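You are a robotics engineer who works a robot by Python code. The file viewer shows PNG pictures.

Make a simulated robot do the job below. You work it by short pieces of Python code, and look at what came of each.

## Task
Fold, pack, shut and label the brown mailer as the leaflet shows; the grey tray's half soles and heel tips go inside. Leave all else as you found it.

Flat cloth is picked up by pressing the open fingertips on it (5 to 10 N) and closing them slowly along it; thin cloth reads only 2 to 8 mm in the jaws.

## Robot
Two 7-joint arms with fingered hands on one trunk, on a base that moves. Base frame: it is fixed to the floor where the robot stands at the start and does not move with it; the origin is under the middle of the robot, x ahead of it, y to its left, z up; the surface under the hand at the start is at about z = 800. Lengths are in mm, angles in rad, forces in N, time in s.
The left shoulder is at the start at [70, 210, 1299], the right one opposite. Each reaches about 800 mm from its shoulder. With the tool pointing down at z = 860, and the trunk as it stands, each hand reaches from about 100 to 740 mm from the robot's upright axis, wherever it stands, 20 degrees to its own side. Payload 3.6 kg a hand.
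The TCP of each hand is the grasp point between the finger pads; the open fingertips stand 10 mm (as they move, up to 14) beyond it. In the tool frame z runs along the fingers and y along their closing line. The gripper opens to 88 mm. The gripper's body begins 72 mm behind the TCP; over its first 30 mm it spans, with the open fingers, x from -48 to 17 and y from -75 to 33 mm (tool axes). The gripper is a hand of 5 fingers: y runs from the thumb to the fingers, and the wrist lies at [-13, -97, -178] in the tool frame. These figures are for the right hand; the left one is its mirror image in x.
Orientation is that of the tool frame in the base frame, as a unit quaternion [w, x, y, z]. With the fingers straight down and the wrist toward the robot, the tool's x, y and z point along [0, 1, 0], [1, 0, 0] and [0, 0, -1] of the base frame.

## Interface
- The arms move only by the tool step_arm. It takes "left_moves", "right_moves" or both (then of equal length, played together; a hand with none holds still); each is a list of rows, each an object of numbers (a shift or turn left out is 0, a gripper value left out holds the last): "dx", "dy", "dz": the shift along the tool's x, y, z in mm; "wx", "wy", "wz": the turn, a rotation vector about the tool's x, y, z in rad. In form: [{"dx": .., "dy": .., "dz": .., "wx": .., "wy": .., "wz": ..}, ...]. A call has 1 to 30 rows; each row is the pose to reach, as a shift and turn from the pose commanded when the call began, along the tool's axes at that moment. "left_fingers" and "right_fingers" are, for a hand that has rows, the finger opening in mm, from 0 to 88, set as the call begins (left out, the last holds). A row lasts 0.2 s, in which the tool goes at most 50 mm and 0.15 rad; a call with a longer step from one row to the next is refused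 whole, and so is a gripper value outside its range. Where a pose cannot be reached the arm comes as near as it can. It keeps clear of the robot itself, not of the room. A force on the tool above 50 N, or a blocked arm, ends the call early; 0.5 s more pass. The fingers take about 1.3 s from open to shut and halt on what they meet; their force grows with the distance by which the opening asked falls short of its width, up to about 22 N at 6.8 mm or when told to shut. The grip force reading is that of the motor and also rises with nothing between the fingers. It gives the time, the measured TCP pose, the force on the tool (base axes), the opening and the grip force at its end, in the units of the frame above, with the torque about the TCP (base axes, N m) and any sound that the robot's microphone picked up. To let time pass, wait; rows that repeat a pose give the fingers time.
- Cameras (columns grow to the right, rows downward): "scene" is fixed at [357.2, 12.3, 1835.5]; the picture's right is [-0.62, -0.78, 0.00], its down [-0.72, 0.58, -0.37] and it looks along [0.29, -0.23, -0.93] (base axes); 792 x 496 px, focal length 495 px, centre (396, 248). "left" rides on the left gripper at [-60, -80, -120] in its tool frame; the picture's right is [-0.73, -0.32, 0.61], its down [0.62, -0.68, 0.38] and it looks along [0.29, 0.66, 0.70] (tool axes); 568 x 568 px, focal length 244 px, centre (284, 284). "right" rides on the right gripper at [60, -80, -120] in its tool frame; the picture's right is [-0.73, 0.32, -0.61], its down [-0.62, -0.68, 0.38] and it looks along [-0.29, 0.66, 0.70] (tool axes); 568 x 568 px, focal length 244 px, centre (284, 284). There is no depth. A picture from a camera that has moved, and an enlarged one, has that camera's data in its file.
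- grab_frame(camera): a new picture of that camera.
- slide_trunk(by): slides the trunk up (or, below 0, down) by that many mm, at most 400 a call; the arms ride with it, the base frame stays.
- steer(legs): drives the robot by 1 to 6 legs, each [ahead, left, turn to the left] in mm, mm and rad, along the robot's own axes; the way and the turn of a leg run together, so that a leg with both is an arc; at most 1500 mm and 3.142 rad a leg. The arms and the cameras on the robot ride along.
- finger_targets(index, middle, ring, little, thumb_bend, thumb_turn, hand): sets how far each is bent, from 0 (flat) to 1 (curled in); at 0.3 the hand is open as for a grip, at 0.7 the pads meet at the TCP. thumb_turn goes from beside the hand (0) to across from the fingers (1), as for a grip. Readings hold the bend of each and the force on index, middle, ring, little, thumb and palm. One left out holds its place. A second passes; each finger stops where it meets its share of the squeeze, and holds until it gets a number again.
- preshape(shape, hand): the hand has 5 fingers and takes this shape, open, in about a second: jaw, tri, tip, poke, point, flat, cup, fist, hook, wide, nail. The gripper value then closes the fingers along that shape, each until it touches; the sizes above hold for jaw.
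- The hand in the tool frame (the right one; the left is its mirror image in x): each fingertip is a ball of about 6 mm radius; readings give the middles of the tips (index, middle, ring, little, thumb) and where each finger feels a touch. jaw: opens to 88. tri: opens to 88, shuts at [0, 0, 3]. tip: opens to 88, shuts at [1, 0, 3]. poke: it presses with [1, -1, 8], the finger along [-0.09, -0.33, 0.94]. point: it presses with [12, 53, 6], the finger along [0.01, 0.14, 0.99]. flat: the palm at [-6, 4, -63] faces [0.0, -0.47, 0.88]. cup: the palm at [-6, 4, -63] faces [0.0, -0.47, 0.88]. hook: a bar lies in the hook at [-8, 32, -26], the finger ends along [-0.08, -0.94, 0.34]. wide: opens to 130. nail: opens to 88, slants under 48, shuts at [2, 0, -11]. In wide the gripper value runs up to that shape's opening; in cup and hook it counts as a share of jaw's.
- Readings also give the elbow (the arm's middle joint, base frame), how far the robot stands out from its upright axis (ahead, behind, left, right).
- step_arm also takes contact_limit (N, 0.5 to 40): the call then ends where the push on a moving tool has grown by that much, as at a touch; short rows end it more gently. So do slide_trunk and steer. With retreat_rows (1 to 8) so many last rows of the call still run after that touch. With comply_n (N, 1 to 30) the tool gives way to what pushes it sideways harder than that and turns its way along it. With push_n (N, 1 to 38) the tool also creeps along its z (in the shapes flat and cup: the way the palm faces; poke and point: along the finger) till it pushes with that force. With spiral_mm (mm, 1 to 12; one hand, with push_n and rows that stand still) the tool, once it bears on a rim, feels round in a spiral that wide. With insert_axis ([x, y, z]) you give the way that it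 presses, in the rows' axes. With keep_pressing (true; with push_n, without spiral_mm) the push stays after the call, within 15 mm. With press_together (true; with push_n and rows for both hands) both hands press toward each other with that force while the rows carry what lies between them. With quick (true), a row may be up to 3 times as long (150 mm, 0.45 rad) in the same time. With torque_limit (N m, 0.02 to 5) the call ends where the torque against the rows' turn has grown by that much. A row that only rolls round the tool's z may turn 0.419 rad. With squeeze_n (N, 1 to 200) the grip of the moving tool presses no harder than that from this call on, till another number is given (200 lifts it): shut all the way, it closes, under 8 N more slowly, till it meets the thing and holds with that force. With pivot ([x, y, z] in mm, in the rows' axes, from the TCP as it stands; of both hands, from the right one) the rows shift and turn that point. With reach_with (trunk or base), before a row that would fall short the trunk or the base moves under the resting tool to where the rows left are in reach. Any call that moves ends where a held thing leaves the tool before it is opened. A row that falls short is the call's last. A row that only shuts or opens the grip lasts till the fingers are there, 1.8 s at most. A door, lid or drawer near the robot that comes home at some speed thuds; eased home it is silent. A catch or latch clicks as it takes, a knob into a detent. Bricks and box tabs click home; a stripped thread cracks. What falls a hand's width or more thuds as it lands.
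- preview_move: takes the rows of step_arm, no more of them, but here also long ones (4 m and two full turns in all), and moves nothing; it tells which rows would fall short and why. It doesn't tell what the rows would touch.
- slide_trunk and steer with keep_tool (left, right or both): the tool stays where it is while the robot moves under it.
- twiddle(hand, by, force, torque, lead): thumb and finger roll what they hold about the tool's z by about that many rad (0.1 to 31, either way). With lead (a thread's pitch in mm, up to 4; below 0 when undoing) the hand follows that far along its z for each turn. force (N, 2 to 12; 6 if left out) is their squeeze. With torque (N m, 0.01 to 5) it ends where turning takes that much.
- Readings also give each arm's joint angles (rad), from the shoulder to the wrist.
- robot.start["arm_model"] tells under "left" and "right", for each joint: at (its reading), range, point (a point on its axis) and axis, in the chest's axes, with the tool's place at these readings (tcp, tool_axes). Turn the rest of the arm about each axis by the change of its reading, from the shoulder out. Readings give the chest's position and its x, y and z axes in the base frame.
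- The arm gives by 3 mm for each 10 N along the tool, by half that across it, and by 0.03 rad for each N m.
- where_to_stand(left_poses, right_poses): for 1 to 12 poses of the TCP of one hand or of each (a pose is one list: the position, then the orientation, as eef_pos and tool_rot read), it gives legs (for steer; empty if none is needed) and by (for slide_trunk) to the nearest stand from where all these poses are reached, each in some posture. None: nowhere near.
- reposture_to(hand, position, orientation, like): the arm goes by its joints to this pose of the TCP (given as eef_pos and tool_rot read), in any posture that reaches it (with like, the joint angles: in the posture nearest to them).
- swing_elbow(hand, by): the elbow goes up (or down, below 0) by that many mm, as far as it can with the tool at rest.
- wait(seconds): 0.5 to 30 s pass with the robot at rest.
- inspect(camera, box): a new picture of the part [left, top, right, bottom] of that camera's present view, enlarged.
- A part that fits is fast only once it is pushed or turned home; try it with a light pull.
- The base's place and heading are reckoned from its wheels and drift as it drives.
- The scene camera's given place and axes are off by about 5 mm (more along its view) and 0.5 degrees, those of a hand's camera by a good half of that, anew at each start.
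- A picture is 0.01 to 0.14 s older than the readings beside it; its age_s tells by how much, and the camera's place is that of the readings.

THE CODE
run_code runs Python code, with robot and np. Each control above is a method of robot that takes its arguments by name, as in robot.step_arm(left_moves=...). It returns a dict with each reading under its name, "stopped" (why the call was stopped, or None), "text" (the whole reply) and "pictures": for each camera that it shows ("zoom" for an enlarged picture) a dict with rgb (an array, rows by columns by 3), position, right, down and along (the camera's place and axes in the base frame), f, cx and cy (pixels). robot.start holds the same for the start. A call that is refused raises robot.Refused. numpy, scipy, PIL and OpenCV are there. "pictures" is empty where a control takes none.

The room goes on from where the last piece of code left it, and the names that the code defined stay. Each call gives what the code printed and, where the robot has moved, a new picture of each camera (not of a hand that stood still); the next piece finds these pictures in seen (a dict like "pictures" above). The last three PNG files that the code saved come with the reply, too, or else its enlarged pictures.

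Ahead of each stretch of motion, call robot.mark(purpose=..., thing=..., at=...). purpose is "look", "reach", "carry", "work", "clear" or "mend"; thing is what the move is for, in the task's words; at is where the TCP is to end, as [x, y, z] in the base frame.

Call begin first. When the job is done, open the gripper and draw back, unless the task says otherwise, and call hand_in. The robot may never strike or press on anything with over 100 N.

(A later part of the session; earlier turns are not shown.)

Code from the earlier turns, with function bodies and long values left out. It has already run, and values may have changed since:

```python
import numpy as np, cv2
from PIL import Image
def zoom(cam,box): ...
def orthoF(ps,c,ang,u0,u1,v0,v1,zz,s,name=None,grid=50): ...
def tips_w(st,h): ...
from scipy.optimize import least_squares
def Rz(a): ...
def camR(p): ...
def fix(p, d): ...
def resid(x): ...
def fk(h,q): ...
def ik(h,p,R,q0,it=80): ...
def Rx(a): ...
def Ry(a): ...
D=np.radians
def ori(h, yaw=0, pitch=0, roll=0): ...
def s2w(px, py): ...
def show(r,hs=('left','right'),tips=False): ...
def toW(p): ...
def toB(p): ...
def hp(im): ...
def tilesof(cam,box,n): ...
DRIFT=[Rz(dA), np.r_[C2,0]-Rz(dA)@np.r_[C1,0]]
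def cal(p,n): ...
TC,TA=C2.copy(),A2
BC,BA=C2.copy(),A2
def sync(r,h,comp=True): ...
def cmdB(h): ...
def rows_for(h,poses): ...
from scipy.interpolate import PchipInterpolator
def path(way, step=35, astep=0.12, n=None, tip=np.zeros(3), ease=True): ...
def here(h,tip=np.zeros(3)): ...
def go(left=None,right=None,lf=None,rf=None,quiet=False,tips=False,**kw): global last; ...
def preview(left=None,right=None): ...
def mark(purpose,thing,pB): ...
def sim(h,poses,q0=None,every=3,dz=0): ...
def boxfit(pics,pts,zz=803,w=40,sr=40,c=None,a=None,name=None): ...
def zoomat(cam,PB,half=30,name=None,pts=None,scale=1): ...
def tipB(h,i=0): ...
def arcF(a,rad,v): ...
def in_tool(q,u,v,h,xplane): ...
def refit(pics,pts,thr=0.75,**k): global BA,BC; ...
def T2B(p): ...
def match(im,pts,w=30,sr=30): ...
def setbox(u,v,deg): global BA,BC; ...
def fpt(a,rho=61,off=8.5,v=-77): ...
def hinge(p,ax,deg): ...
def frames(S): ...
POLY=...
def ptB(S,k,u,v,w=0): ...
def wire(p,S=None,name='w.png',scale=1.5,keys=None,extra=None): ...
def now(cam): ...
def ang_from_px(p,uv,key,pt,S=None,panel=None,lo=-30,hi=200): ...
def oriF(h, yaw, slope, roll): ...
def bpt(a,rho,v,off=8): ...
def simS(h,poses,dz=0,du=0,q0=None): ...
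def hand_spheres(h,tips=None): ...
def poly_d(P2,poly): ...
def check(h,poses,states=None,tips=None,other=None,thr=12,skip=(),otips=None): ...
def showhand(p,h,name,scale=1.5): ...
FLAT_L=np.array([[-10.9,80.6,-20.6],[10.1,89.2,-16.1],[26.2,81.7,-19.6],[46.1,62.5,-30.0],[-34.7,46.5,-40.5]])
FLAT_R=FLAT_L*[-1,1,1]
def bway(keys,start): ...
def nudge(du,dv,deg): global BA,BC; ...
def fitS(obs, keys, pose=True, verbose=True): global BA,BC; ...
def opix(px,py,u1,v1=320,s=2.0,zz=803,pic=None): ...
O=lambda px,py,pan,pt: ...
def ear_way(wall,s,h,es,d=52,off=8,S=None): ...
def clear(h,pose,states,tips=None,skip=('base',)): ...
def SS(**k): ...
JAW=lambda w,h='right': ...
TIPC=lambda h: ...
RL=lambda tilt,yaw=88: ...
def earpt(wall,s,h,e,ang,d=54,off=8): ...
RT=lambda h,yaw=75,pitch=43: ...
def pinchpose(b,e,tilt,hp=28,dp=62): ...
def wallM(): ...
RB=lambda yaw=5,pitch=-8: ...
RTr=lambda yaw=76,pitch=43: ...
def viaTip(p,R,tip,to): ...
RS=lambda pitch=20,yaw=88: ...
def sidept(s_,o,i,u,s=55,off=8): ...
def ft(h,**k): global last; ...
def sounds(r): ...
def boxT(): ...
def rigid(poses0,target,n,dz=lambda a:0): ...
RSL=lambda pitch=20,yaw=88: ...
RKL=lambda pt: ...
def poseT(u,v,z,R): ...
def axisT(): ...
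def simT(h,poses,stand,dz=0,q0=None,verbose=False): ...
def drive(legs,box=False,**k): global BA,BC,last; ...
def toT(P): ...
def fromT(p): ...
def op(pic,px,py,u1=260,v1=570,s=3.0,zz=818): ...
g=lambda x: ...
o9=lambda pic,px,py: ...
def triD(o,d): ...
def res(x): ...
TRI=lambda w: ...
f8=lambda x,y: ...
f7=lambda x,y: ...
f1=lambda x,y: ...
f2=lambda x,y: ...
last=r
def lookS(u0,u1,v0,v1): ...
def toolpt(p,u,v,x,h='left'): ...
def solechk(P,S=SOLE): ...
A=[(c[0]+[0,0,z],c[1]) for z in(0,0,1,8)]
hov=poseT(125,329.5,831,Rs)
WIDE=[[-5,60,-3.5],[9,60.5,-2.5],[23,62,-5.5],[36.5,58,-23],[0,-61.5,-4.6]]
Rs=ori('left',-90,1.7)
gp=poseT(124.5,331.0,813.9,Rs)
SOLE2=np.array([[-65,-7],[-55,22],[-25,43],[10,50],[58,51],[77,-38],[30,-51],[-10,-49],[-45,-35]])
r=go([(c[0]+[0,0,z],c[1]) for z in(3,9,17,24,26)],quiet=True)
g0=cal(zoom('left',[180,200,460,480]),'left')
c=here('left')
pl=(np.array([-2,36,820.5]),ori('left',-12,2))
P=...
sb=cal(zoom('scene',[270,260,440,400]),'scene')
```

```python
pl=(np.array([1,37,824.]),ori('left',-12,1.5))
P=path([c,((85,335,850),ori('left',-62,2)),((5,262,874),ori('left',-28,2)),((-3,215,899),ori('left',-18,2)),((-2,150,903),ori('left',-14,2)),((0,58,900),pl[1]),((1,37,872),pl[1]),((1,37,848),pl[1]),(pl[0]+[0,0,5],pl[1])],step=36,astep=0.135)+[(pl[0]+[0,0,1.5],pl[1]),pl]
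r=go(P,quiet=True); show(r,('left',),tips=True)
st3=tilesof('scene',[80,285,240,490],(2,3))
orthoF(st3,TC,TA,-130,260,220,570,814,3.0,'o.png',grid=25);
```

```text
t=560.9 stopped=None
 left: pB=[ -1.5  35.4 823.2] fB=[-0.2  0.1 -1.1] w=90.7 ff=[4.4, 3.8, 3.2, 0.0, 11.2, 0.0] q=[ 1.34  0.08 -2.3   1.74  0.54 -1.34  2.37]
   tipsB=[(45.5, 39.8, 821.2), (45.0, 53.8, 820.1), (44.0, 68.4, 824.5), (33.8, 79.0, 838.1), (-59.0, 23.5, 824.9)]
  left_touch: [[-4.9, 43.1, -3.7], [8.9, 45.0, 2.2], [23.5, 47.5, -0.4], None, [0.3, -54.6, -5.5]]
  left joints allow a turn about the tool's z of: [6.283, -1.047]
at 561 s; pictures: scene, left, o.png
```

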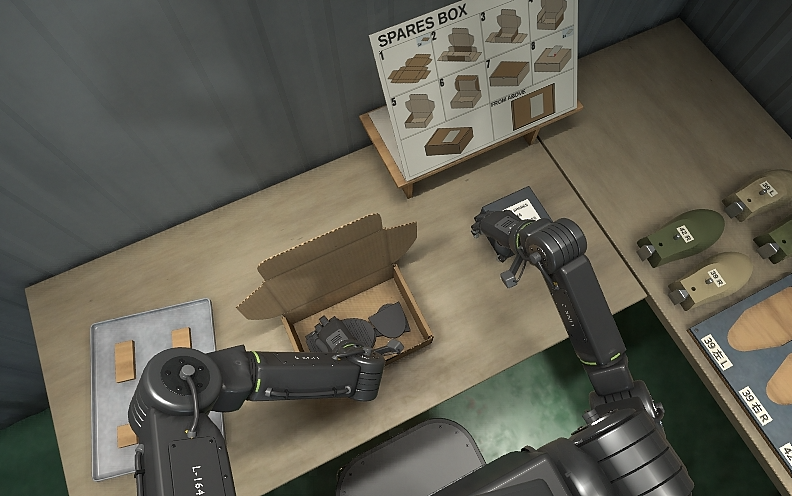

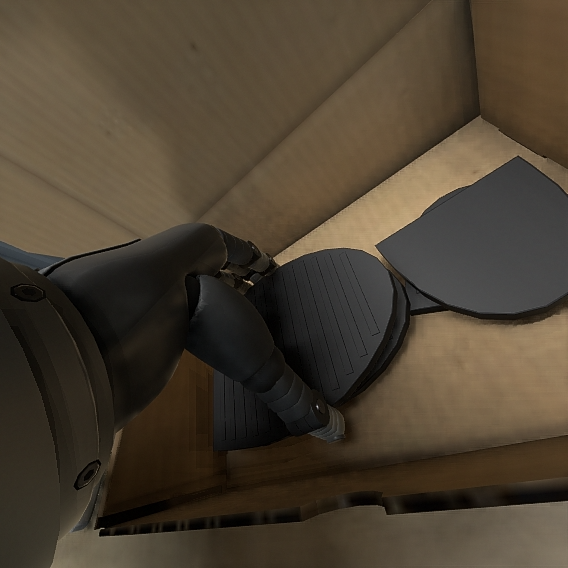

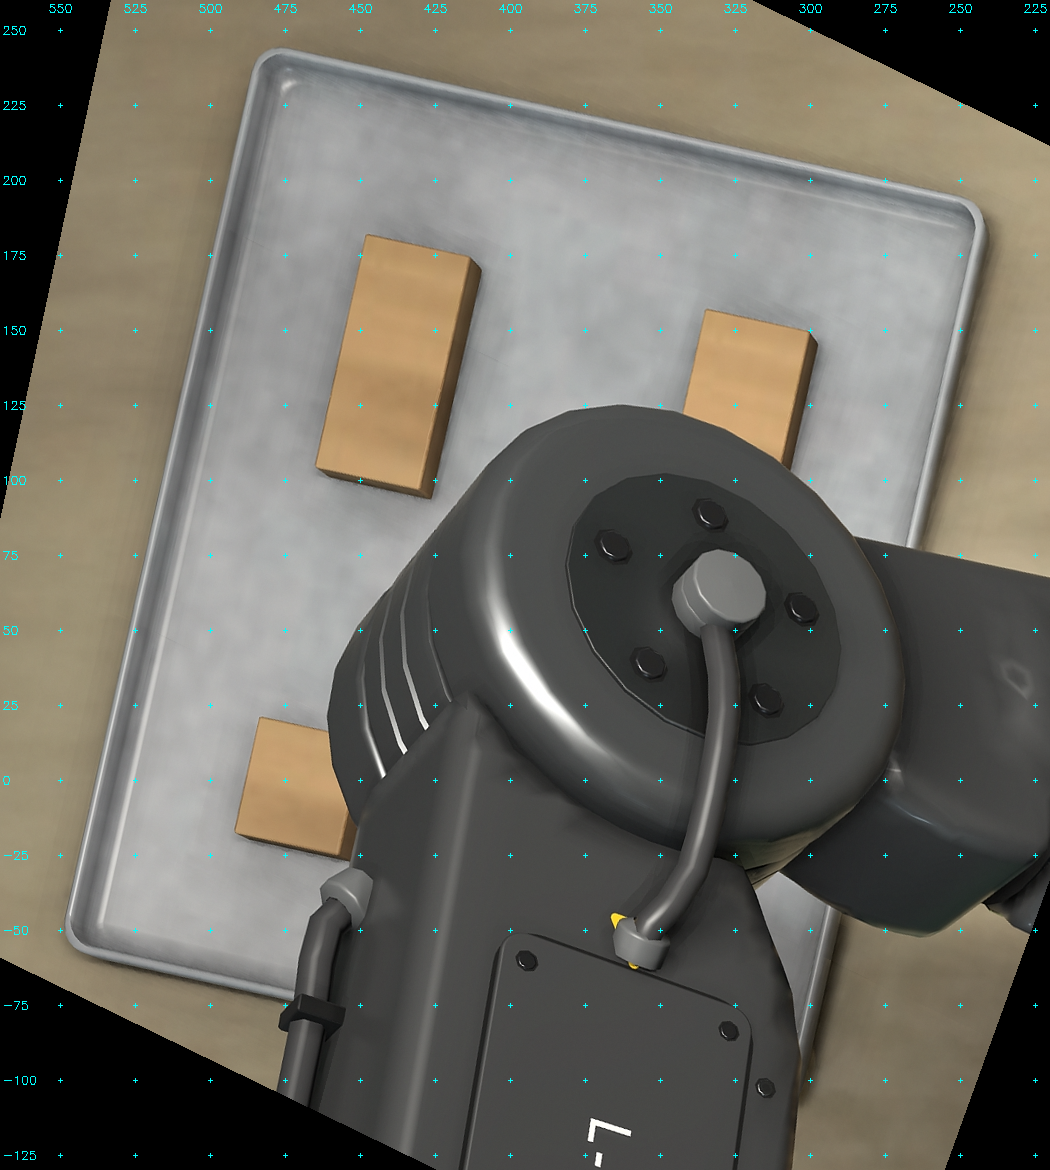

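```python
pS=cal(robot.start['pictures']['scene'],'scene'); pN=now('scene')
a=orthoF(pS,TC,TA,-130,310,220,600,814,2.5); b=orthoF(pN,TC,TA,-130,310,220,600,814,2.5)
def shift(u,v,w=22):
    G=lambda x:cv2.cvtColor(x,cv2.COLOR_RGB2Lab)[...,2].astype(np.float32)
    cx,cy=int((600-v)*2.5),int((310-u)*2.5); W=int(w*2.5)
    T=G(a)[max(cy-W,0):cy+W,max(cx-W,0):cx+W]; m=cv2.matchTemplate(G(b),T,cv2.TM_CCOEFF_NORMED)
    x0,y0=max(cx-W,0),max(cy-W,0); sub=m[y0:y0+180,x0:x0+120]; _,s_,_,l=cv2.minMaxLoc(sub); return (-l[1]/2.5,-l[0]/2.5,round(s_,2))
print(shift(280,498),shift(232,262),shift(-10,556),shift(-62,322))
Image.fromarray(np.hstack([a,b])).save('o.png')
```

```text
(-42.0, -25.2, 0.99) (-44.0, -20.0, 0.95) (-40.8, -20.8, 0.99) (-25.6, -26.4, 0.74)
at 561 s; pictures: o.png
```

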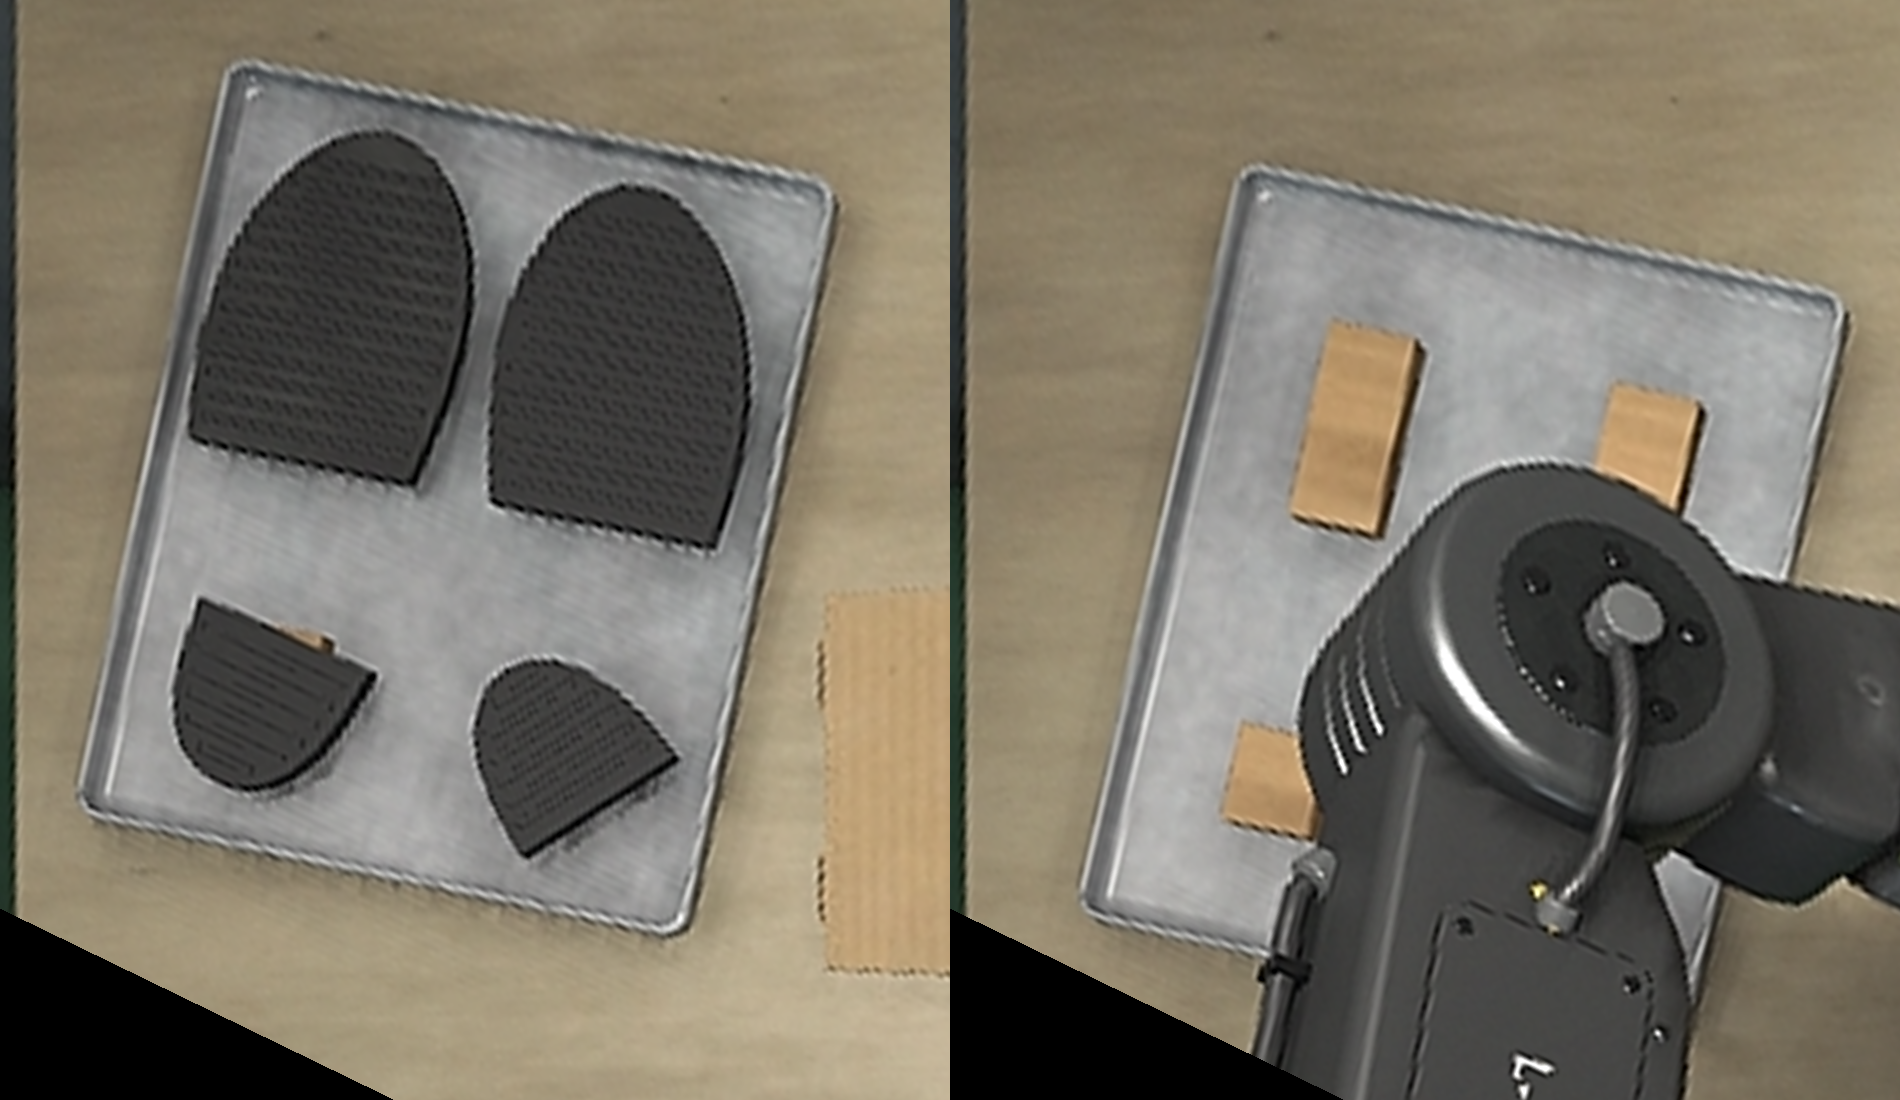

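```python
sync(last,'left'); c=here('left')
A=[(c[0]+[2,0,z],c[1]) for z in(-1.5,-1.5,0,8)]
Rt=ori('left',12.5,0); gp=poseT(-97.5,345,814.6,Rt)
m=(np.array([-40,235,895.]),ori('left',4))
P1=A+path([A[-1],(c[0]+[2,0,48],c[1]),((-3,80,900),ori('left',-8,1)),((-20,165,903),ori('left',-2)),m],step=36,ease=False)
P2=path([m,(gp[0]+[6,-25,45],Rt),(gp[0]+[0,0,14],Rt)],step=25)
check('left',P1,tips=WIDE,thr=12); check('left',P2,tips=JAW(50,'left')); simS('left',P1+P2+[gp])
mark('mend','grey tray',gp[0])
r=go(P1,lf=106,quiet=True)
if not r['stopped']: r=go(P2,lf=34,quiet=True)
show(r,('left',)); print(r['left_fingertips'])
m2=now('left'); o=orthoF([m2],TC,TA,-160,-20,280,420,814,6.0,None)
for t in tips_w(last,'left'):
    x=toT(t); cv2.circle(o,(int((420-x[1])*6),int((-20-x[0])*6)),36,(255,0,0),1)
Image.fromarray(g(o)).save('o.png')
```

```text
left 12 rows: {'f': (10.7, 3, 'thumb')}
left 8 rows: {'tray': (-6.7, 7, 'index tip')}
left dz 0 du 0 err [0. 0.] min [ 0.13  0.15 -2.2   1.72 -0.02 -1.41  1.27] max [ 1.45  1.42 -1.08  2.31  0.59 -0.49  2.29]
t=566.6 stopped=None
 left: pB=[-78.5 361.8 827.9] fB=[-0.3 -0.1  0.8] w=33.7 ff=[0.1, 0.1, 0.0, 0.1, 0.1, 0.0] q=[ 1.12  1.39 -2.17  2.06 -0.23 -0.54  1.69]
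  left joints allow a turn about the tool's z of: [5.236, -1.047]
[[-5.1, 23.5, 2.7], [10.2, 22.7, 3.5], [22.5, 23.3, 0.6], [36.1, 25.5, -9.6], [0.6, -24.1, 2.9]]
at 567 s; pictures: scene, left, o.png
```

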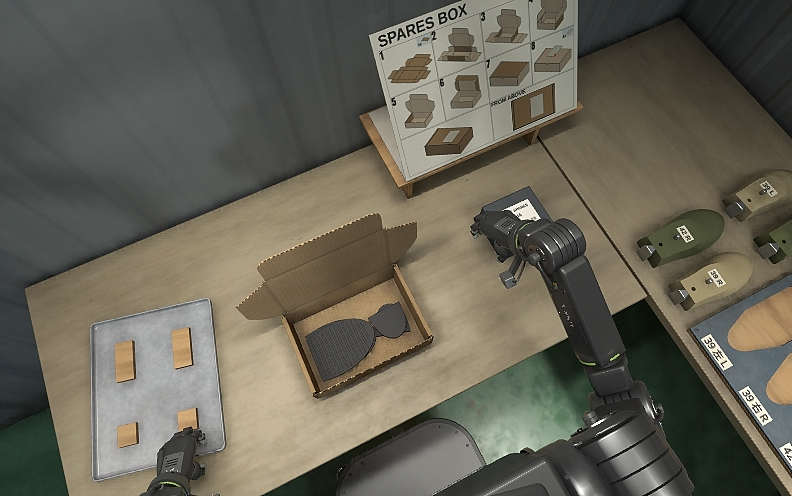

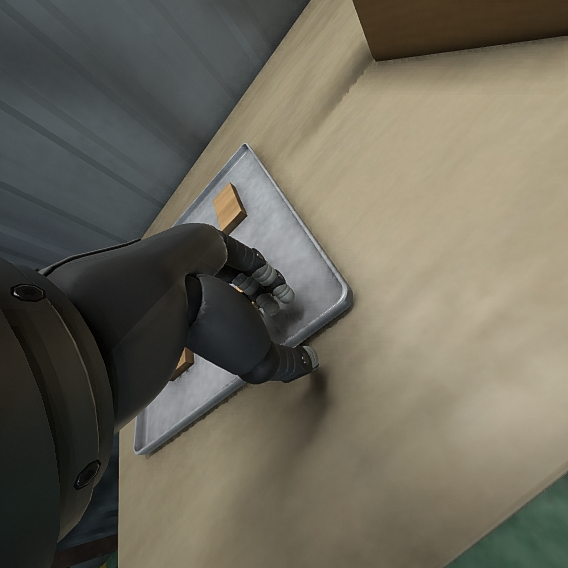

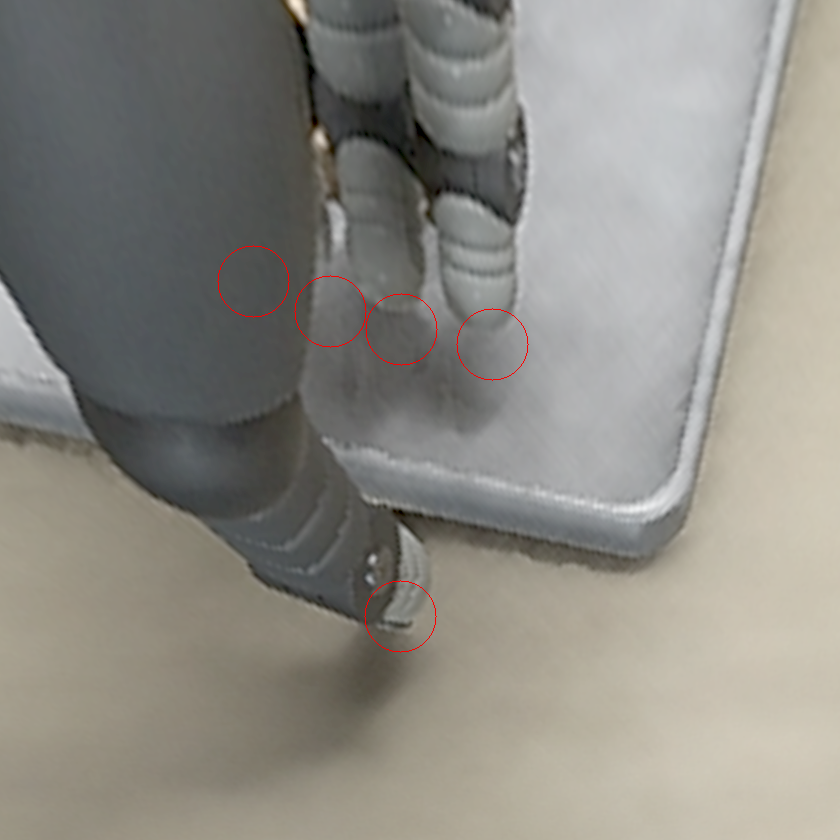

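```python
sync(last,'left'); c=here('left'); gp=(np.r_[c[0][:2]+[1,0],815.3],c[1])
r=go([(gp[0]+[0,0,z],gp[1]) for z in(8,3,0.5,0)],quiet=True)
r=go([gp]*4,lf=0,squeeze_n=7,quiet=True); show(r,('left',))
d=Rz(TA-BA)@[43,21,0]
if r['left_width']<12 and not r['stopped']:
    mark('mend','grey tray',gp[0]+d)
    r=go(path([gp,(gp[0]+d,gp[1])],n=8),quiet=True); show(r,('left',))
pN=now('scene'); b=orthoF(pN,TC,TA,-130,310,220,600,814,2.5)
Image.fromarray(np.dstack([a[...,2],b[...,2],a[...,2]])).save('o.png')
```

```text
t=569.5 stopped=None
 left: pB=[-77.  360.2 815.2] fB=[-0.4  0.5  0.1] w=0.0 ff=[3.3, 0.4, 2.9, 0.0, 7.2, 0.0] q=[ 1.08  1.35 -2.15  2.02 -0.28 -0.54  1.75]
  left_mean force: [0.1, -0.16, 0.08]
  left_touch: [[-4.0, -1.2, 2.9], [9.5, -1.5, 2.0], [22.9, -1.7, 2.4], None, [0.1, -3.7, 3.1]]
  right_mean force: [0.17, 0.12, -0.08]
  left joints allow a turn about the tool's z of: [5.236, -1.047]
t=571.7 stopped=None
 left: pB=[-34.8 380.7 815.6] fB=[-0.1  0.1 -1. ] w=0.0 ff=[4.2, 0.3, 2.5, 0.0, 7.4, 0.0] q=[ 1.15  1.31 -2.14  1.89 -0.14 -0.42  1.66]
  left_touch: [[-5.5, 0.0, 4.3], None, [24.0, -2.0, 1.8], None, [0.3, -4.1, 3.2]]
  left joints allow a turn about the tool's z of: [5.236, -1.92]
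at 572 s; pictures: scene, left, o.png
```

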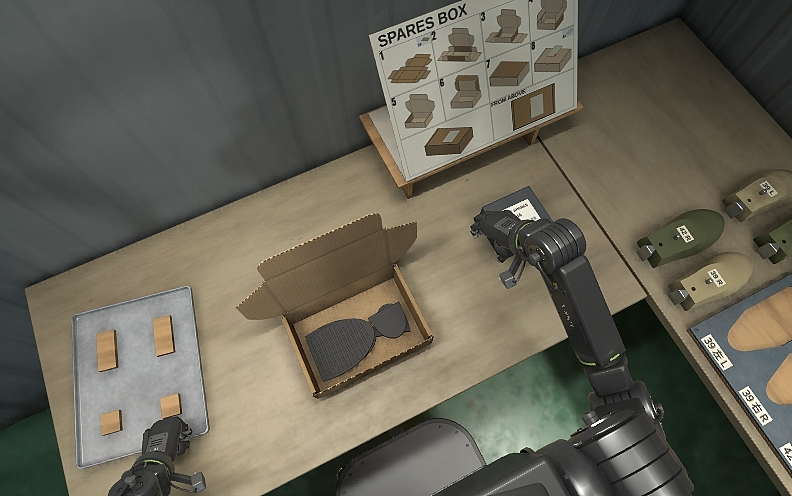

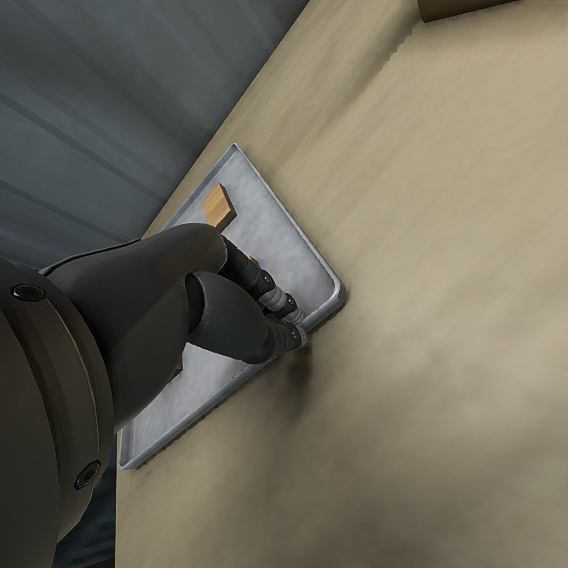

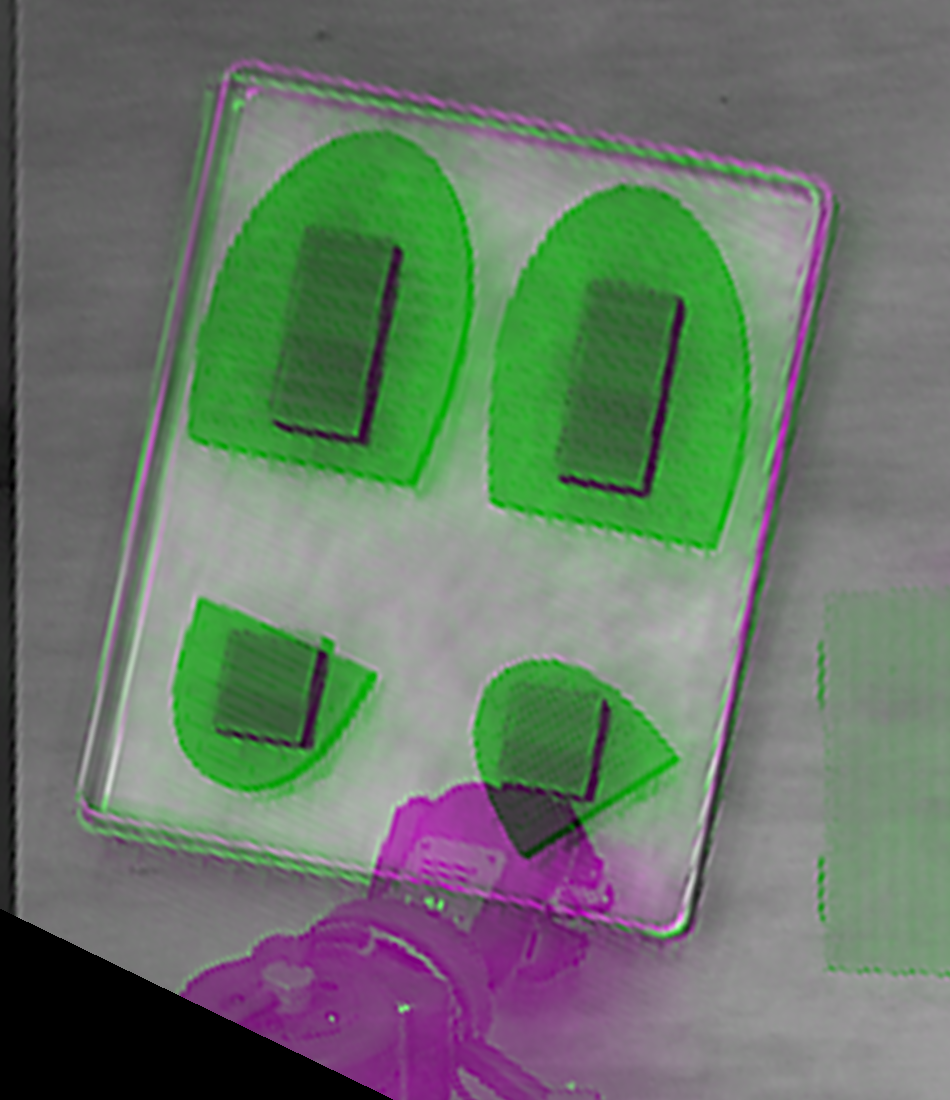

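```python
from scipy.optimize import minimize
def lidpt(l,w,s,d,off=0,b=87.,sg=1):
    # point on wing: s along the lid, d out on the wing, off = distance behind its mid-plane
    H=np.array([81.5+70.7*np.cos(D(b)),0,801.5+70.7*np.sin(D(b))]); a=D(b+l)
    es=np.array([np.cos(a),0,np.sin(a)]); en=np.array([-np.sin(a),0,np.cos(a)]); ev=np.array([0,sg,0.])
    ed=ev*np.cos(D(w))+en*np.sin(D(w)); nw=-ev*np.sin(D(w))+en*np.cos(D(w))
    return H+ev*115+es*s+ed*d-nw*off,es,ed,nw
class Hinge:
    def __init__(s,k,a0,fr,y=6): s.k=k;s.p=a0;s.a=a0;s.fr=fr;s.mx=a0+y;s.y=y
    def rest(s,a): return s.p+0.47*max(a-s.mx,0)
    def M(s,a): return s.k*(a-s.rest(a))+s.fr*np.tanh((a-s.a)*8)
    def commit(s,a): s.p=s.rest(a); s.mx=max(s.mx,a); s.a=a
from scipy.optimize import fsolve,root
def simwing(T,rho=0.6,mu=0.5,k=5.6,w0=4,l0=-4.3,verbose=True,every=4):
    hl=Hinge(k,l0,22); hw=Hinge(k*rho,w0,25); x=np.array([l0,w0],float); anc=None; out=[]
    for i,t in enumerate(T):
        def force(x):
            o,es,ed,nw=lidpt(x[0],x[1],0,0); q=t-o; s_,d_=q@es,q@ed; pen=max(7.5+q@nw,0); Fn=2.0*pen
            a=np.array([s_,d_]) if anc is None else anc; Ft=2.0*(np.array([s_,d_])-a); n=np.linalg.norm(Ft)
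            if n>mu*Fn: Ft=Ft*mu*Fn/(n+1e-12)
            return Fn,Ft,s_,d_,Fn*nw+Ft[0]*es+Ft[1]*ed
        def resid(x):
            Fn,Ft,s_,d_,F=force(x); p=lambda y:lidpt(y[0],y[1],s_,d_,1.5)[0]
            J=np.array([(p(x+e)-p(x-e))/D(0.02) for e in(np.array([.01,0]),np.array([0,.01]))])
            return np.array([2*J[0]@F-hl.M(x[0]),J[1]@F-hw.M(x[1])])
        s=least_squares(resid,x+[0.02,0.05],xtol=1e-6); x=s.x
        Fn,Ft,s_,d_,F=force(x); anc=np.array([s_,d_])-Ft/2.0; hl.commit(x[0]); hw.commit(x[1])
        out.append((x[0],x[1],s_,d_,Fn,np.linalg.norm(Ft)/(Fn+1e-9),2*F[0],2*F[2],s.cost))
    out=np.array(out)
    if verbose: print(out[::every].round(1)); print(out[-1].round(1))
    return out
def wingpath(K,n=120):
    K=np.array(K,float); P=np.array([lidpt(l,w,s,d,7.0)[0] for l,w,s,d in K]); L=np.r_[0,np.cumsum(np.linalg.norm(np.diff(P,axis=0),axis=1))]
    f=PchipInterpolator(L,K); return np.array([lidpt(*f(x),7.0)[0] for x in np.linspace(0,L[-1],n)])
K=[(-4.3,-2,100,52),(6,12,100,52),(16,28,100,52),(22,48,100,51),(23,70,100,48),(22,96,100,45),(32,96,100,45),(52,93,100,45)]
np.set_printoptions(suppress=True,linewidth=160)
o=simwing(wingpath(K),every=8)
```

```text
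[[ -4.3   4.  100.   51.    0.    0.    0.    0.    0. ]
 [ -0.1   4.2 100.   51.9   0.2   0.5  -0.5  -0.1   0. ]
 [  6.8   4.9 100.   52.    0.3   0.2  -0.7  -0.1   0. ]
 [ 13.6   5.7 100.2  51.5   0.5   0.5  -0.9   0.1   0. ]
 [ 20.3   6.8 100.8  50.5   0.6   0.5  -1.1  -0.1   0. ]
 [ 26.9   7.9 101.7  48.6   0.7   0.5  -1.3  -0.2   0. ]
 [ 33.6   9.  103.1  45.1   0.8   0.5  -1.4  -0.5   0. ]
 [ 39.9   9.8 105.1  39.6   0.9   0.5  -1.5  -0.7   0. ]
 [ 44.9  10.3 107.4  30.3   1.    0.5  -1.4  -1.    0. ]
 [ 48.6  10.4 109.2  17.8   1.    0.5  -1.3  -1.2   0. ]
 [ 50.    9.8 109.7   2.7   0.9   0.5  -1.1  -1.2   0. ]
 [ 52.9   9.  109.7   1.2   1.    0.3  -1.2  -1.5   0. ]
 [ 60.9   8.4 109.7   1.3   1.1   0.1  -1.1  -1.8   0. ]
 [ 67.5   7.9 109.6   1.7   1.1   0.5  -1.   -2.1   0. ]
 [ 74.    7.6 109.6   2.7   1.2   0.5  -0.8  -2.3   0. ]]
[ 79.7   7.3 109.6   3.8   1.2   0.5  -0.6  -2.6   0. ]
at 572 s; pictures: none, as the robot has not moved
```

```python
WP=np.array([(u-152.2,v-115) for u,v in POLY['wL']])
def cp_poly(q):
    best=None
    if poly_d(q[None],WP)[0]==0: return q
    for i in range(len(WP)):
        a=WP[i];b=WP[(i+1)%len(WP)]; t=np.clip((q-a)@(b-a)/((b-a)@(b-a)),0,1); c=a+t*(b-a); d=np.linalg.norm(q-c)
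        if best is None or d<best[0]: best=(d,c)
    return best[1]
def contact(l,w,tip,f):
    o,es,ed,nw=lidpt(l,w,0,0); B=np.array([es,ed,nw]); t=B@(tip-o); g_=B@(-f)
    # candidates: tip against the face or outer edge; shaft against the outer edge d=61
    cand=[]
    c=np.array([t[0],min(t[1],61.),0]); cand.append((np.linalg.norm(t-c)*(1 if t[2]<0 or t[1]>61 else -1),c,0.))
    a=((np.array([61.,0])-t[1:])@g_[1:])/(g_[1:]@g_[1:])
    if a>0:
        X=t+a*g_; c=np.array([X[0],61.,0]); n2=np.array([g_[2],-g_[1]]); n2/=np.linalg.norm(n2)
        if n2[1]>0: n2=-n2
        dist=(X-c)[1:]@n2
        if g_[2]>0: cand.append((dist,c,a))
    dist,c,a=min(cand,key=lambda z:z[0]); X=t+a*g_; n=(c-X)/(dist if abs(dist)>1e-6 else 1e-6)
    return dist,o+c@B,n@B,c,a
def simramp(T,Fd,rho=0.6,mu=0.5,k=5.6,w0=4,l0=-4.3,verbose=True,every=8,kc=2.0):
    hl=Hinge(k,l0,22); hw=Hinge(k*rho,w0,25); x=np.array([l0,w0],float); out=[]; Fp=np.zeros(3); prev=None
    for i,(t,f) in enumerate(zip(T,Fd)):
        def force(x):
            dist,P,n,c,a=contact(x[0],x[1],t,f); Fn=kc*max(7.7-dist,0)
            if prev is None: rel=np.zeros(3)
            else:
                cp,ap,Pp,Qp=prev; rel=((t-ap*f)-Qp)-(lidpt(x[0],x[1],cp[0],cp[1])[0]-Pp)
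            Ft=Fp+kc*rel; Ft-=n*(Ft@n); m=np.linalg.norm(Ft)
            if m>mu*Fn: Ft=Ft*mu*Fn/(m+1e-12)
            return Fn,Ft,Fn*n+Ft,c,a,P
        def resid(x):
            Fn,Ft,F,c,a,P=force(x); p=lambda y:lidpt(y[0],y[1],c[0],c[1])[0]
            J=np.array([(p(x+e)-p(x-e))/D(0.02) for e in(np.array([.01,0]),np.array([0,.01]))])
            return np.array([2*J[0]@F-hl.M(x[0]),J[1]@F-hw.M(x[1])])
        s=min((least_squares(resid,x+d0,xtol=1e-6) for d0 in([0.02,0.05],[0.3,0.6],[-0.1,1.0])),key=lambda s:round(s.cost,3)); x=s.x
        Fn,Ft,F,c,a,P=force(x); Fp=Ft; prev=(c,a,P,t-a*f); hl.commit(x[0]); hw.commit(x[1])
        out.append((x[0],x[1],c[0],c[1],a,Fn,np.linalg.norm(Ft)/(Fn+1e-9),2*F[0],2*F[2],F[1],s.cost))
    out=np.array(out)
    if verbose: print('   l     w     s     d   along  Fn  ratio  Fu   Fz   Fv'); print(out[::every].round(1)); print(out[-1].round(1))
    return out
fdir=lambda yaw,sl: np.array([np.cos(D(yaw))*np.cos(D(sl)),-np.sin(D(yaw))*np.cos(D(sl)),-np.sin(D(sl))])
def tipfor(l,w,s,ov,f):
    # tip centre so that the finger touches the wing (l,w); ov = overlap beyond the outer edge
    o,es,ed,nw=lidpt(l,w,0,0); f2=np.array([f@ed,f@nw]); L=np.linalg.norm(f2); e=f2/L
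    if e[1]<0:
        n=np.array([-e[1],e[0]]); n=n if n[1]<0 else -n; q=np.array([61.,0])+7.7*n+ov*e
    else: q=np.array([61.-ov,-7.7])
    return o+es*s+ed*q[0]+nw*q[1]
def ramppath(K,n=110):
    K=np.array(K,float); tp=lambda k:tipfor(k[0],k[1],k[2],k[3],fdir(k[4],k[5]))
    P=np.array([tp(k) for k in K]); L=np.r_[0,np.cumsum(np.linalg.norm(np.diff(P,axis=0),axis=1))]
    f=PchipInterpolator(L,K); KK=[f(x) for x in np.linspace(0,L[-1],n)]
    return np.array([tp(k) for k in KK]),np.array([fdir(k[4],k[5]) for k in KK]),np.array(KK)
K=[(-6,-2,92,16,43,15),(5,12,92,17,41,15),(13,28,92,17,39,15),(17,48,92,17,37,15),(19,70,92,18,37,15),(20,96,92,19,37,15),(32,96,92,19,37,15),(52,93,92,19,37,15)]
T,Fd,KK=ramppath(K); o=simramp(T,Fd,every=5)
```

```text
l     w     s     d   along  Fn  ratio  Fu   Fz   Fv
[[  -4.3    4.    95.2   61.    23.     0.     0.     0.     0.     0.     0. ]
 [  -4.3    4.    95.2   61.    16.9    0.     0.    -0.     0.     0.     0. ]
 [   0.3    4.4   95.8   61.    16.9    0.5    0.5   -0.5    0.5   -0.5    0. ]
 [   5.2    5.1   96.7   61.    17.7    0.8    0.5   -0.7    0.6   -0.8    0. ]
 [   9.8    6.4   97.9   61.    18.9    1.     0.5   -1.     0.6   -1.     0. ]
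 [  13.9    8.7   99.5   61.    20.2    1.2    0.5   -1.1    0.6   -1.2    0. ]
 [  17.    12.5  101.3   61.    21.7    1.3    0.5   -1.3    0.6   -1.2    0. ]
 [  18.7   18.2  102.8   61.    22.8    1.4    0.5   -1.5    0.7   -1.3    0. ]
 [  19.8   24.4  104.    61.    23.7    1.4    0.5   -1.6    0.7   -1.4    0. ]
 [  20.7   31.2  105.1   61.    24.4    1.6    0.5   -1.7    0.8   -1.5    0. ]
 [  21.3   38.7  106.    61.    25.     1.7    0.5   -1.9    0.8   -1.6    0. ]
 [  22.1   46.   106.7   61.    25.4    1.8    0.5   -2.1    0.9   -1.7    0. ]
 [  25.3   51.3   95.5   35.4    0.     3.2    0.5   -2.3    0.8   -3.3   32.3]
 [  31.2   54.6   98.1   26.8    0.     4.7    0.5   -2.2    0.4   -5.1    0. ]
 [  38.    58.8  100.6   13.9    0.     9.5    0.5   -2.4    0.3  -10.5    0. ]
 [  44.9   57.8  101.4    1.5    0.     9.4    0.5   -1.7   -1.2  -10.5 2433.7]
 [  51.1   33.4  101.2   -0.6    0.     1.7    0.5   -1.9   -1.    -1.6    0. ]
 [  56.9   32.6  101.2   -0.6    0.     1.5    0.5   -2.4   -1.    -1.1    0. ]
 [  62.1   32.   101.2   -0.5    0.     1.4    0.5   -2.4   -1.3   -0.8    0. ]
 [  66.9   31.5  101.2   -0.1    0.     1.3    0.5   -2.1   -1.7   -0.5    0. ]
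 [  71.4   31.1  101.2    0.5    0.     1.2    0.5   -1.7   -2.1   -0.2    0. ]
 [  75.9   30.8  101.2    1.4    0.     1.3    0.5   -1.4   -2.4   -0.2    0. ]]
[ 79.5  30.6 101.2   2.2   0.    1.3   0.5  -1.2  -2.6  -0.2   0. ]
at 572 s; pictures: none, as the robot has not moved
```

```python
K=[(-6,-2,92,20,45,12),(4,10,92,21,44,12),(11,26,92,21,36,12),(13,46,92,21,24,12),(14,68,92,21,13,12),(15,96,92,22,12,12),(30,96,92,22,12,12),(52,94,92,22,12,12)]
T,Fd,KK=ramppath(K); o=simramp(T,Fd,every=5)
for rho,mu in[(0.3,0.5),(1.0,0.5),(0.6,0.3),(0.6,0.9),(1.0,0.35)]:
    o=simramp(T,Fd,rho=rho,mu=mu,verbose=False); print(rho,mu); print(o[[25,40,55,70,80,95,109]][:,[0,1,3,4,5,6,7,8]].round(1))
```

```text
l     w     s     d   along  Fn  ratio  Fu   Fz   Fv
[[ -4.3   4.   94.5  61.   26.6   0.    0.    0.    0.    0.    0. ]
 [ -4.3   4.   95.   61.   20.9   0.    0.   -0.    0.    0.    0. ]
 [  0.3   4.4  95.7  61.   20.9   0.5   0.5  -0.5   0.5  -0.4   0. ]
 [  5.2   5.1  96.6  61.   21.7   0.7   0.5  -0.7   0.6  -0.7   0. ]
 [ 10.1   6.2  97.9  61.   22.8   0.9   0.5  -1.    0.6  -0.8   0. ]
 [ 14.5   8.6  99.7  61.   24.4   1.1   0.5  -1.2   0.6  -1.1   0. ]
 [ 17.1  13.8 101.8  61.   26.1   1.3   0.5  -1.4   0.8  -1.2   0. ]
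 [ 17.8  21.7 103.5  61.   27.4   1.5   0.5  -1.5   0.9  -1.4   0. ]
 [ 18.   31.3 105.1  61.   28.5   1.7   0.5  -1.7   1.2  -1.6   0. ]
 [ 18.   41.2 106.2  61.   29.3   1.8   0.5  -1.9   1.4  -1.7   0. ]
 [ 18.1  50.9 107.1  61.   29.9   2.    0.5  -2.1   1.5  -1.8   0. ]
 [ 18.2  60.6 107.8  61.   30.3   2.2   0.5  -2.3   1.5  -2.    0. ]
 [ 18.2  71.4 108.   61.   30.4   2.5   0.5  -2.4   1.6  -2.4   0. ]
 [ 18.5  82.6  94.5  33.4   0.    5.2   0.4  -3.1   2.9  -5.1   0. ]
 [ 18.9  91.9  94.5  33.    0.    5.8   0.4  -3.2   2.8  -5.8   0. ]
 [ 21.1  92.5  94.5  33.    0.    5.4   0.4  -3.4   2.6  -5.4   0. ]
 [ 26.4  92.6  94.4  33.2   0.    5.2   0.5  -3.8   2.2  -5.2   0. ]
 [ 32.3  92.7  94.4  33.3   0.    5.1   0.5  -4.2   1.7  -5.2   0. ]
 [ 37.2  92.7  94.3  33.4   0.    5.    0.5  -4.5   1.3  -5.    0. ]
 [ 41.9  92.6  94.3  33.6   0.    4.7   0.5  -4.4   0.6  -4.8   0. ]
 [ 46.7  92.2  94.2  33.7   0.    4.5   0.5  -4.2  -0.   -4.5   0. ]
 [ 51.5  91.7  94.2  33.9   0.    4.3   0.5  -4.   -0.6  -4.3   0. ]]
[55.3 91.1 94.1 34.   0.   4.2  0.5 -3.9 -1.  -4.2  0. ]
0.3 0.5
[[11.3 13.2 61.  23.2  0.8  0.5 -1.1  0.7]
 [14.5 35.1 61.  24.6  1.   0.5 -1.4  0.7]
 [15.7 62.2 61.  25.9  1.3  0.5 -1.6  0.7]
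 [16.9 93.9 36.   0.   3.   0.5 -2.3  1.6]
 [24.4 94.6 36.2  0.   2.4  0.5 -2.1  0.4]
 [39.  94.4 38.1  0.   1.9  0.5 -0.9 -1.3]
 [16.6 57.9 61.   0.   0.   0.   0.   0. ]]
1.0 0.5
[[15.7  6.8 61.  24.7  1.2  0.5 -1.2  0.6]
 [24.7 23.4 61.  35.6  2.5  0.5 -1.8  1.1]
 [22.5 57.9 61.  38.5  3.4  0.5 -3.2  2.4]
 [22.3 87.3 27.5  0.  10.5  0.2 -3.8  3.7]
 [29.8 88.3 27.8  0.   9.9  0.3 -4.5  2.8]
 [45.3 88.5 28.2  0.   9.2  0.3 -5.7  1.3]
 [58.7 87.1 28.7  0.   8.3  0.4 -6.3 -0.4]]
0.6 0.3
[[15.4  7.4 61.  24.7  0.9  0.3 -1.1  0.2]
 [23.3 25.5 61.  34.5  1.6  0.3 -1.3  0.2]
 [22.6 58.3 61.  39.   2.2  0.3 -1.7  0.8]
 [22.7 90.9 26.7  0.   7.1  0.2 -2.5  1.7]
 [30.2 91.9 26.9  0.   6.4  0.3 -3.   1.2]
 [45.8 92.  27.3  0.   5.8  0.3 -3.2 -0.2]
 [59.1 90.5 27.8  0.   5.   0.3 -2.5 -1.6]]
0.6 0.9
[[10.9 13.4 61.  22.9  1.3  0.9 -1.4  2. ]
 [14.4 34.9 61.  24.4  1.5  0.9 -2.3  2.4]
 [15.6 61.8 61.  25.6  2.1  0.9 -3.3  2.8]
 [16.7 92.1 36.6  0.   5.2  0.6 -4.1  4.2]
 [24.2 92.8 36.8  0.   4.6  0.7 -4.9  3.5]
 [39.7 92.7 37.2  0.   4.2  0.8 -6.1  1.7]
 [53.  91.3 37.7  0.   3.8  0.9 -6.6 -0.1]]
1.0 0.35
[[16.   6.5 61.  24.8  1.   0.3 -1.1  0.3]
 [33.9 11.1 61.  43.8  1.9  0.3 -1.5 -0.2]
 [33.7 50.7 61.  64.8  3.3  0.3 -2.4  1.2]
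 [32.8 74.4 10.1  0.  13.3  0.3 -3.6  2.7]
 [40.5 72.2  9.9  0.  14.2  0.3 -3.8  1.5]
 [56.8 66.2  9.2  0.  15.1  0.3 -2.7 -1.2]
 [71.7 63.9  7.6  0.  11.8  0.3 -0.9 -2.8]]
at 572 s; pictures: none, as the robot has not moved
```

```python
nudge(1,1.5,-0.3)
DRIFT[1]=DRIFT[1]+Rz(TA)@[0.3,1.8,0]
print(FLAT_L,FLAT_R)
def tipfor(l,w,s,ov,f):
    o,es,ed,nw=lidpt(l,w,0,0); f2=np.array([f@ed,f@nw]); L=np.linalg.norm(f2); e=f2/L
    if e[1]<0:
        n=np.array([-e[1],e[0]]); n=n if n[1]<0 else -n; q=np.array([61.,0])+7.7*n+ov*e
    else: q=np.array([61.-ov,-7.7])
    return o+es*(s+ov*(f@es)/L)+ed*q[0]+nw*q[1]
K=[(-6,-2,104,21,45,10),(6,8,103,22,44,10),(13,24,102,22,37,10),(15,46,101,22,25,10),(16,68,100,22,14,10),(16,96,99,22,12,10)]
T,Fd,KK=ramppath(K,80)
o_,es,ed,nw=lidpt(16,96,0,0); q=T[-1]-o_; sT,dT=q@es,q@ed; print('tip on wing',sT,dT)
T2=np.array([lidpt(l,96-2*(l-16)/36,sT-2*(l-16)/36,dT,7.7)[0] for l in np.linspace(17,52,30)])
TT=np.r_[T,T2]; FF=np.r_[Fd,[Fd[-1]]*30]
o=simramp(TT,FF,every=6)
for rho,mu in[(0.35,0.5),(1.0,0.5),(0.6,0.35)]:
    o=simramp(TT,FF,rho=rho,mu=mu,verbose=False); print(rho,mu); print(o[[25,40,55,70,80,95,109]][:,[0,1,3,4,5,6,7,8]].round(1))
ps=cal(zoom('scene',[220,200,460,410]),'scene'); wire(ps,name='s.png',scale=2,keys=['base','f','b','oL','oR','l','t','wL','wR'])
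```

```text
box in table frame [-17.8 -12.2] 0.01
[[-10.9  80.6 -20.6]
 [ 10.1  89.2 -16.1]
 [ 26.2  81.7 -19.6]
 [ 46.1  62.5 -30. ]
 [-34.7  46.5 -40.5]] [[ 10.9  80.6 -20.6]
 [-10.1  89.2 -16.1]
 [-26.2  81.7 -19.6]
 [-46.1  62.5 -30. ]
 [ 34.7  46.5 -40.5]]
tip on wing 89.7976476557646 39.00000000000002
   l     w     s     d   along  Fn  ratio  Fu   Fz   Fv
[[ -4.3   4.  104.3  61.   27.7   0.    0.    0.    0.    0.    0. ]
 [ -4.2   4.  103.8  61.   21.4   0.1   0.5  -0.1   0.   -0.    0. ]
 [  0.9   4.5 103.4  61.   21.6   0.7   0.5  -0.5  -0.1  -0.8   0. ]
 [  5.8   5.3 103.1  61.   22.2   1.    0.5  -0.7   0.   -1.    0. ]
 [ 10.7   6.6 103.1  61.   23.1   1.2   0.5  -0.9   0.2  -1.2   0. ]
 [ 14.9   9.9 103.5  61.   24.4   1.4   0.5  -1.1   0.3  -1.5   0. ]
 [ 15.8  18.  103.5  61.   24.8   1.6   0.5  -0.9  -0.1  -1.7   0. ]
 [ 16.5  26.6 103.5  61.   25.4   1.8   0.5  -0.7  -0.5  -1.9   0. ]
 [ 17.   36.6 103.7  61.   26.1   2.    0.4  -0.5  -0.8  -2.1   0. ]
 [ 17.6  46.6 103.8  61.   26.8   2.2   0.4  -0.1  -1.2  -2.3   0. ]
 [ 18.2  56.8 104.   61.   27.5   2.4   0.5   0.3  -1.6  -2.5   0. ]
 [ 18.5  67.6 104.   61.   28.1   2.5   0.5   0.8  -1.8  -2.7   0. ]
 [ 18.7  76.5  92.   35.3   0.    4.6   0.2  -0.1  -1.6  -4.7   0. ]
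 [ 19.1  89.9  91.9  34.6   0.    5.4   0.2   0.2  -1.9  -5.4   0. ]
 [ 25.   92.4  91.5  34.3   0.    4.9   0.3   1.1  -3.   -4.9   0. ]
 [ 32.4  92.2  91.2  34.2   0.    4.6   0.5   2.3  -3.9  -4.6   0. ]
 [ 39.6  91.8  90.8  34.1   0.    4.5   0.5   2.5  -3.7  -4.5   0. ]
 [ 46.9  91.4  90.4  34.2   0.    4.4   0.5   2.7  -3.5  -4.4   0. ]
 [ 54.1  91.   90.   34.2   0.    4.4   0.5   2.9  -3.2  -4.4   0. ]]
[55.3 90.9 89.9 34.2  0.   4.4  0.5  2.9 -3.2 -4.4  0. ]
0.35 0.5
[[ 9.8  9.5 61.  22.7  1.2  0.5 -0.8 -0.1]
 [14.6 25.7 61.  23.9  1.2  0.5 -0.5 -0.9]
 [16.9 49.2 61.  25.8  1.5  0.5 -0.1 -1.3]
 [17.9 75.4 61.  27.3  1.7  0.5  0.3 -1.4]
 [19.8 93.9 34.8  0.   3.3  0.3 -0.3 -1.5]
 [37.6 93.5 35.2  0.   2.4  0.5  0.3 -2.3]
 [46.6 92.3 47.3  0.   1.6  0.5 -0.4 -1.5]]
1.0 0.5
[[12.   6.2 61.  23.4  1.2  0.5 -0.9  0.2]
 [24.3 12.9 61.  30.8  2.1  0.5 -1.5  0.4]
 [22.8 43.9 61.  34.8  3.1  0.3 -1.7  1. ]
 [22.3 72.4 61.  35.9  4.   0.1 -0.8 -0.2]
 [23.5 88.5 29.3  0.   9.7  0.  -1.1 -0.5]
 [41.7 88.2 29.1  0.   8.6  0.2  1.6 -3.2]
 [59.  87.  28.7  0.   8.5  0.4  5.  -3.9]]
0.6 0.35
[[12.   6.4 61.  23.5  0.9  0.3 -0.9  0.1]
 [21.1 17.6 61.  29.1  1.5  0.3 -1.2  0.1]
 [21.2 45.8 61.  32.3  2.   0.2 -1.3  0.3]
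 [21.2 73.6 61.  33.6  2.6  0.1 -0.5 -0.6]
 [-0.4 91.7 61.   0.   2.4  0.3  1.4 -1. ]
 [ 2.7 49.1 61.   0.   0.   0.   0.  -0. ]
 [ 3.6 47.3 61.   0.   0.   0.   0.   0. ]]
at 572 s; pictures: s.png
```

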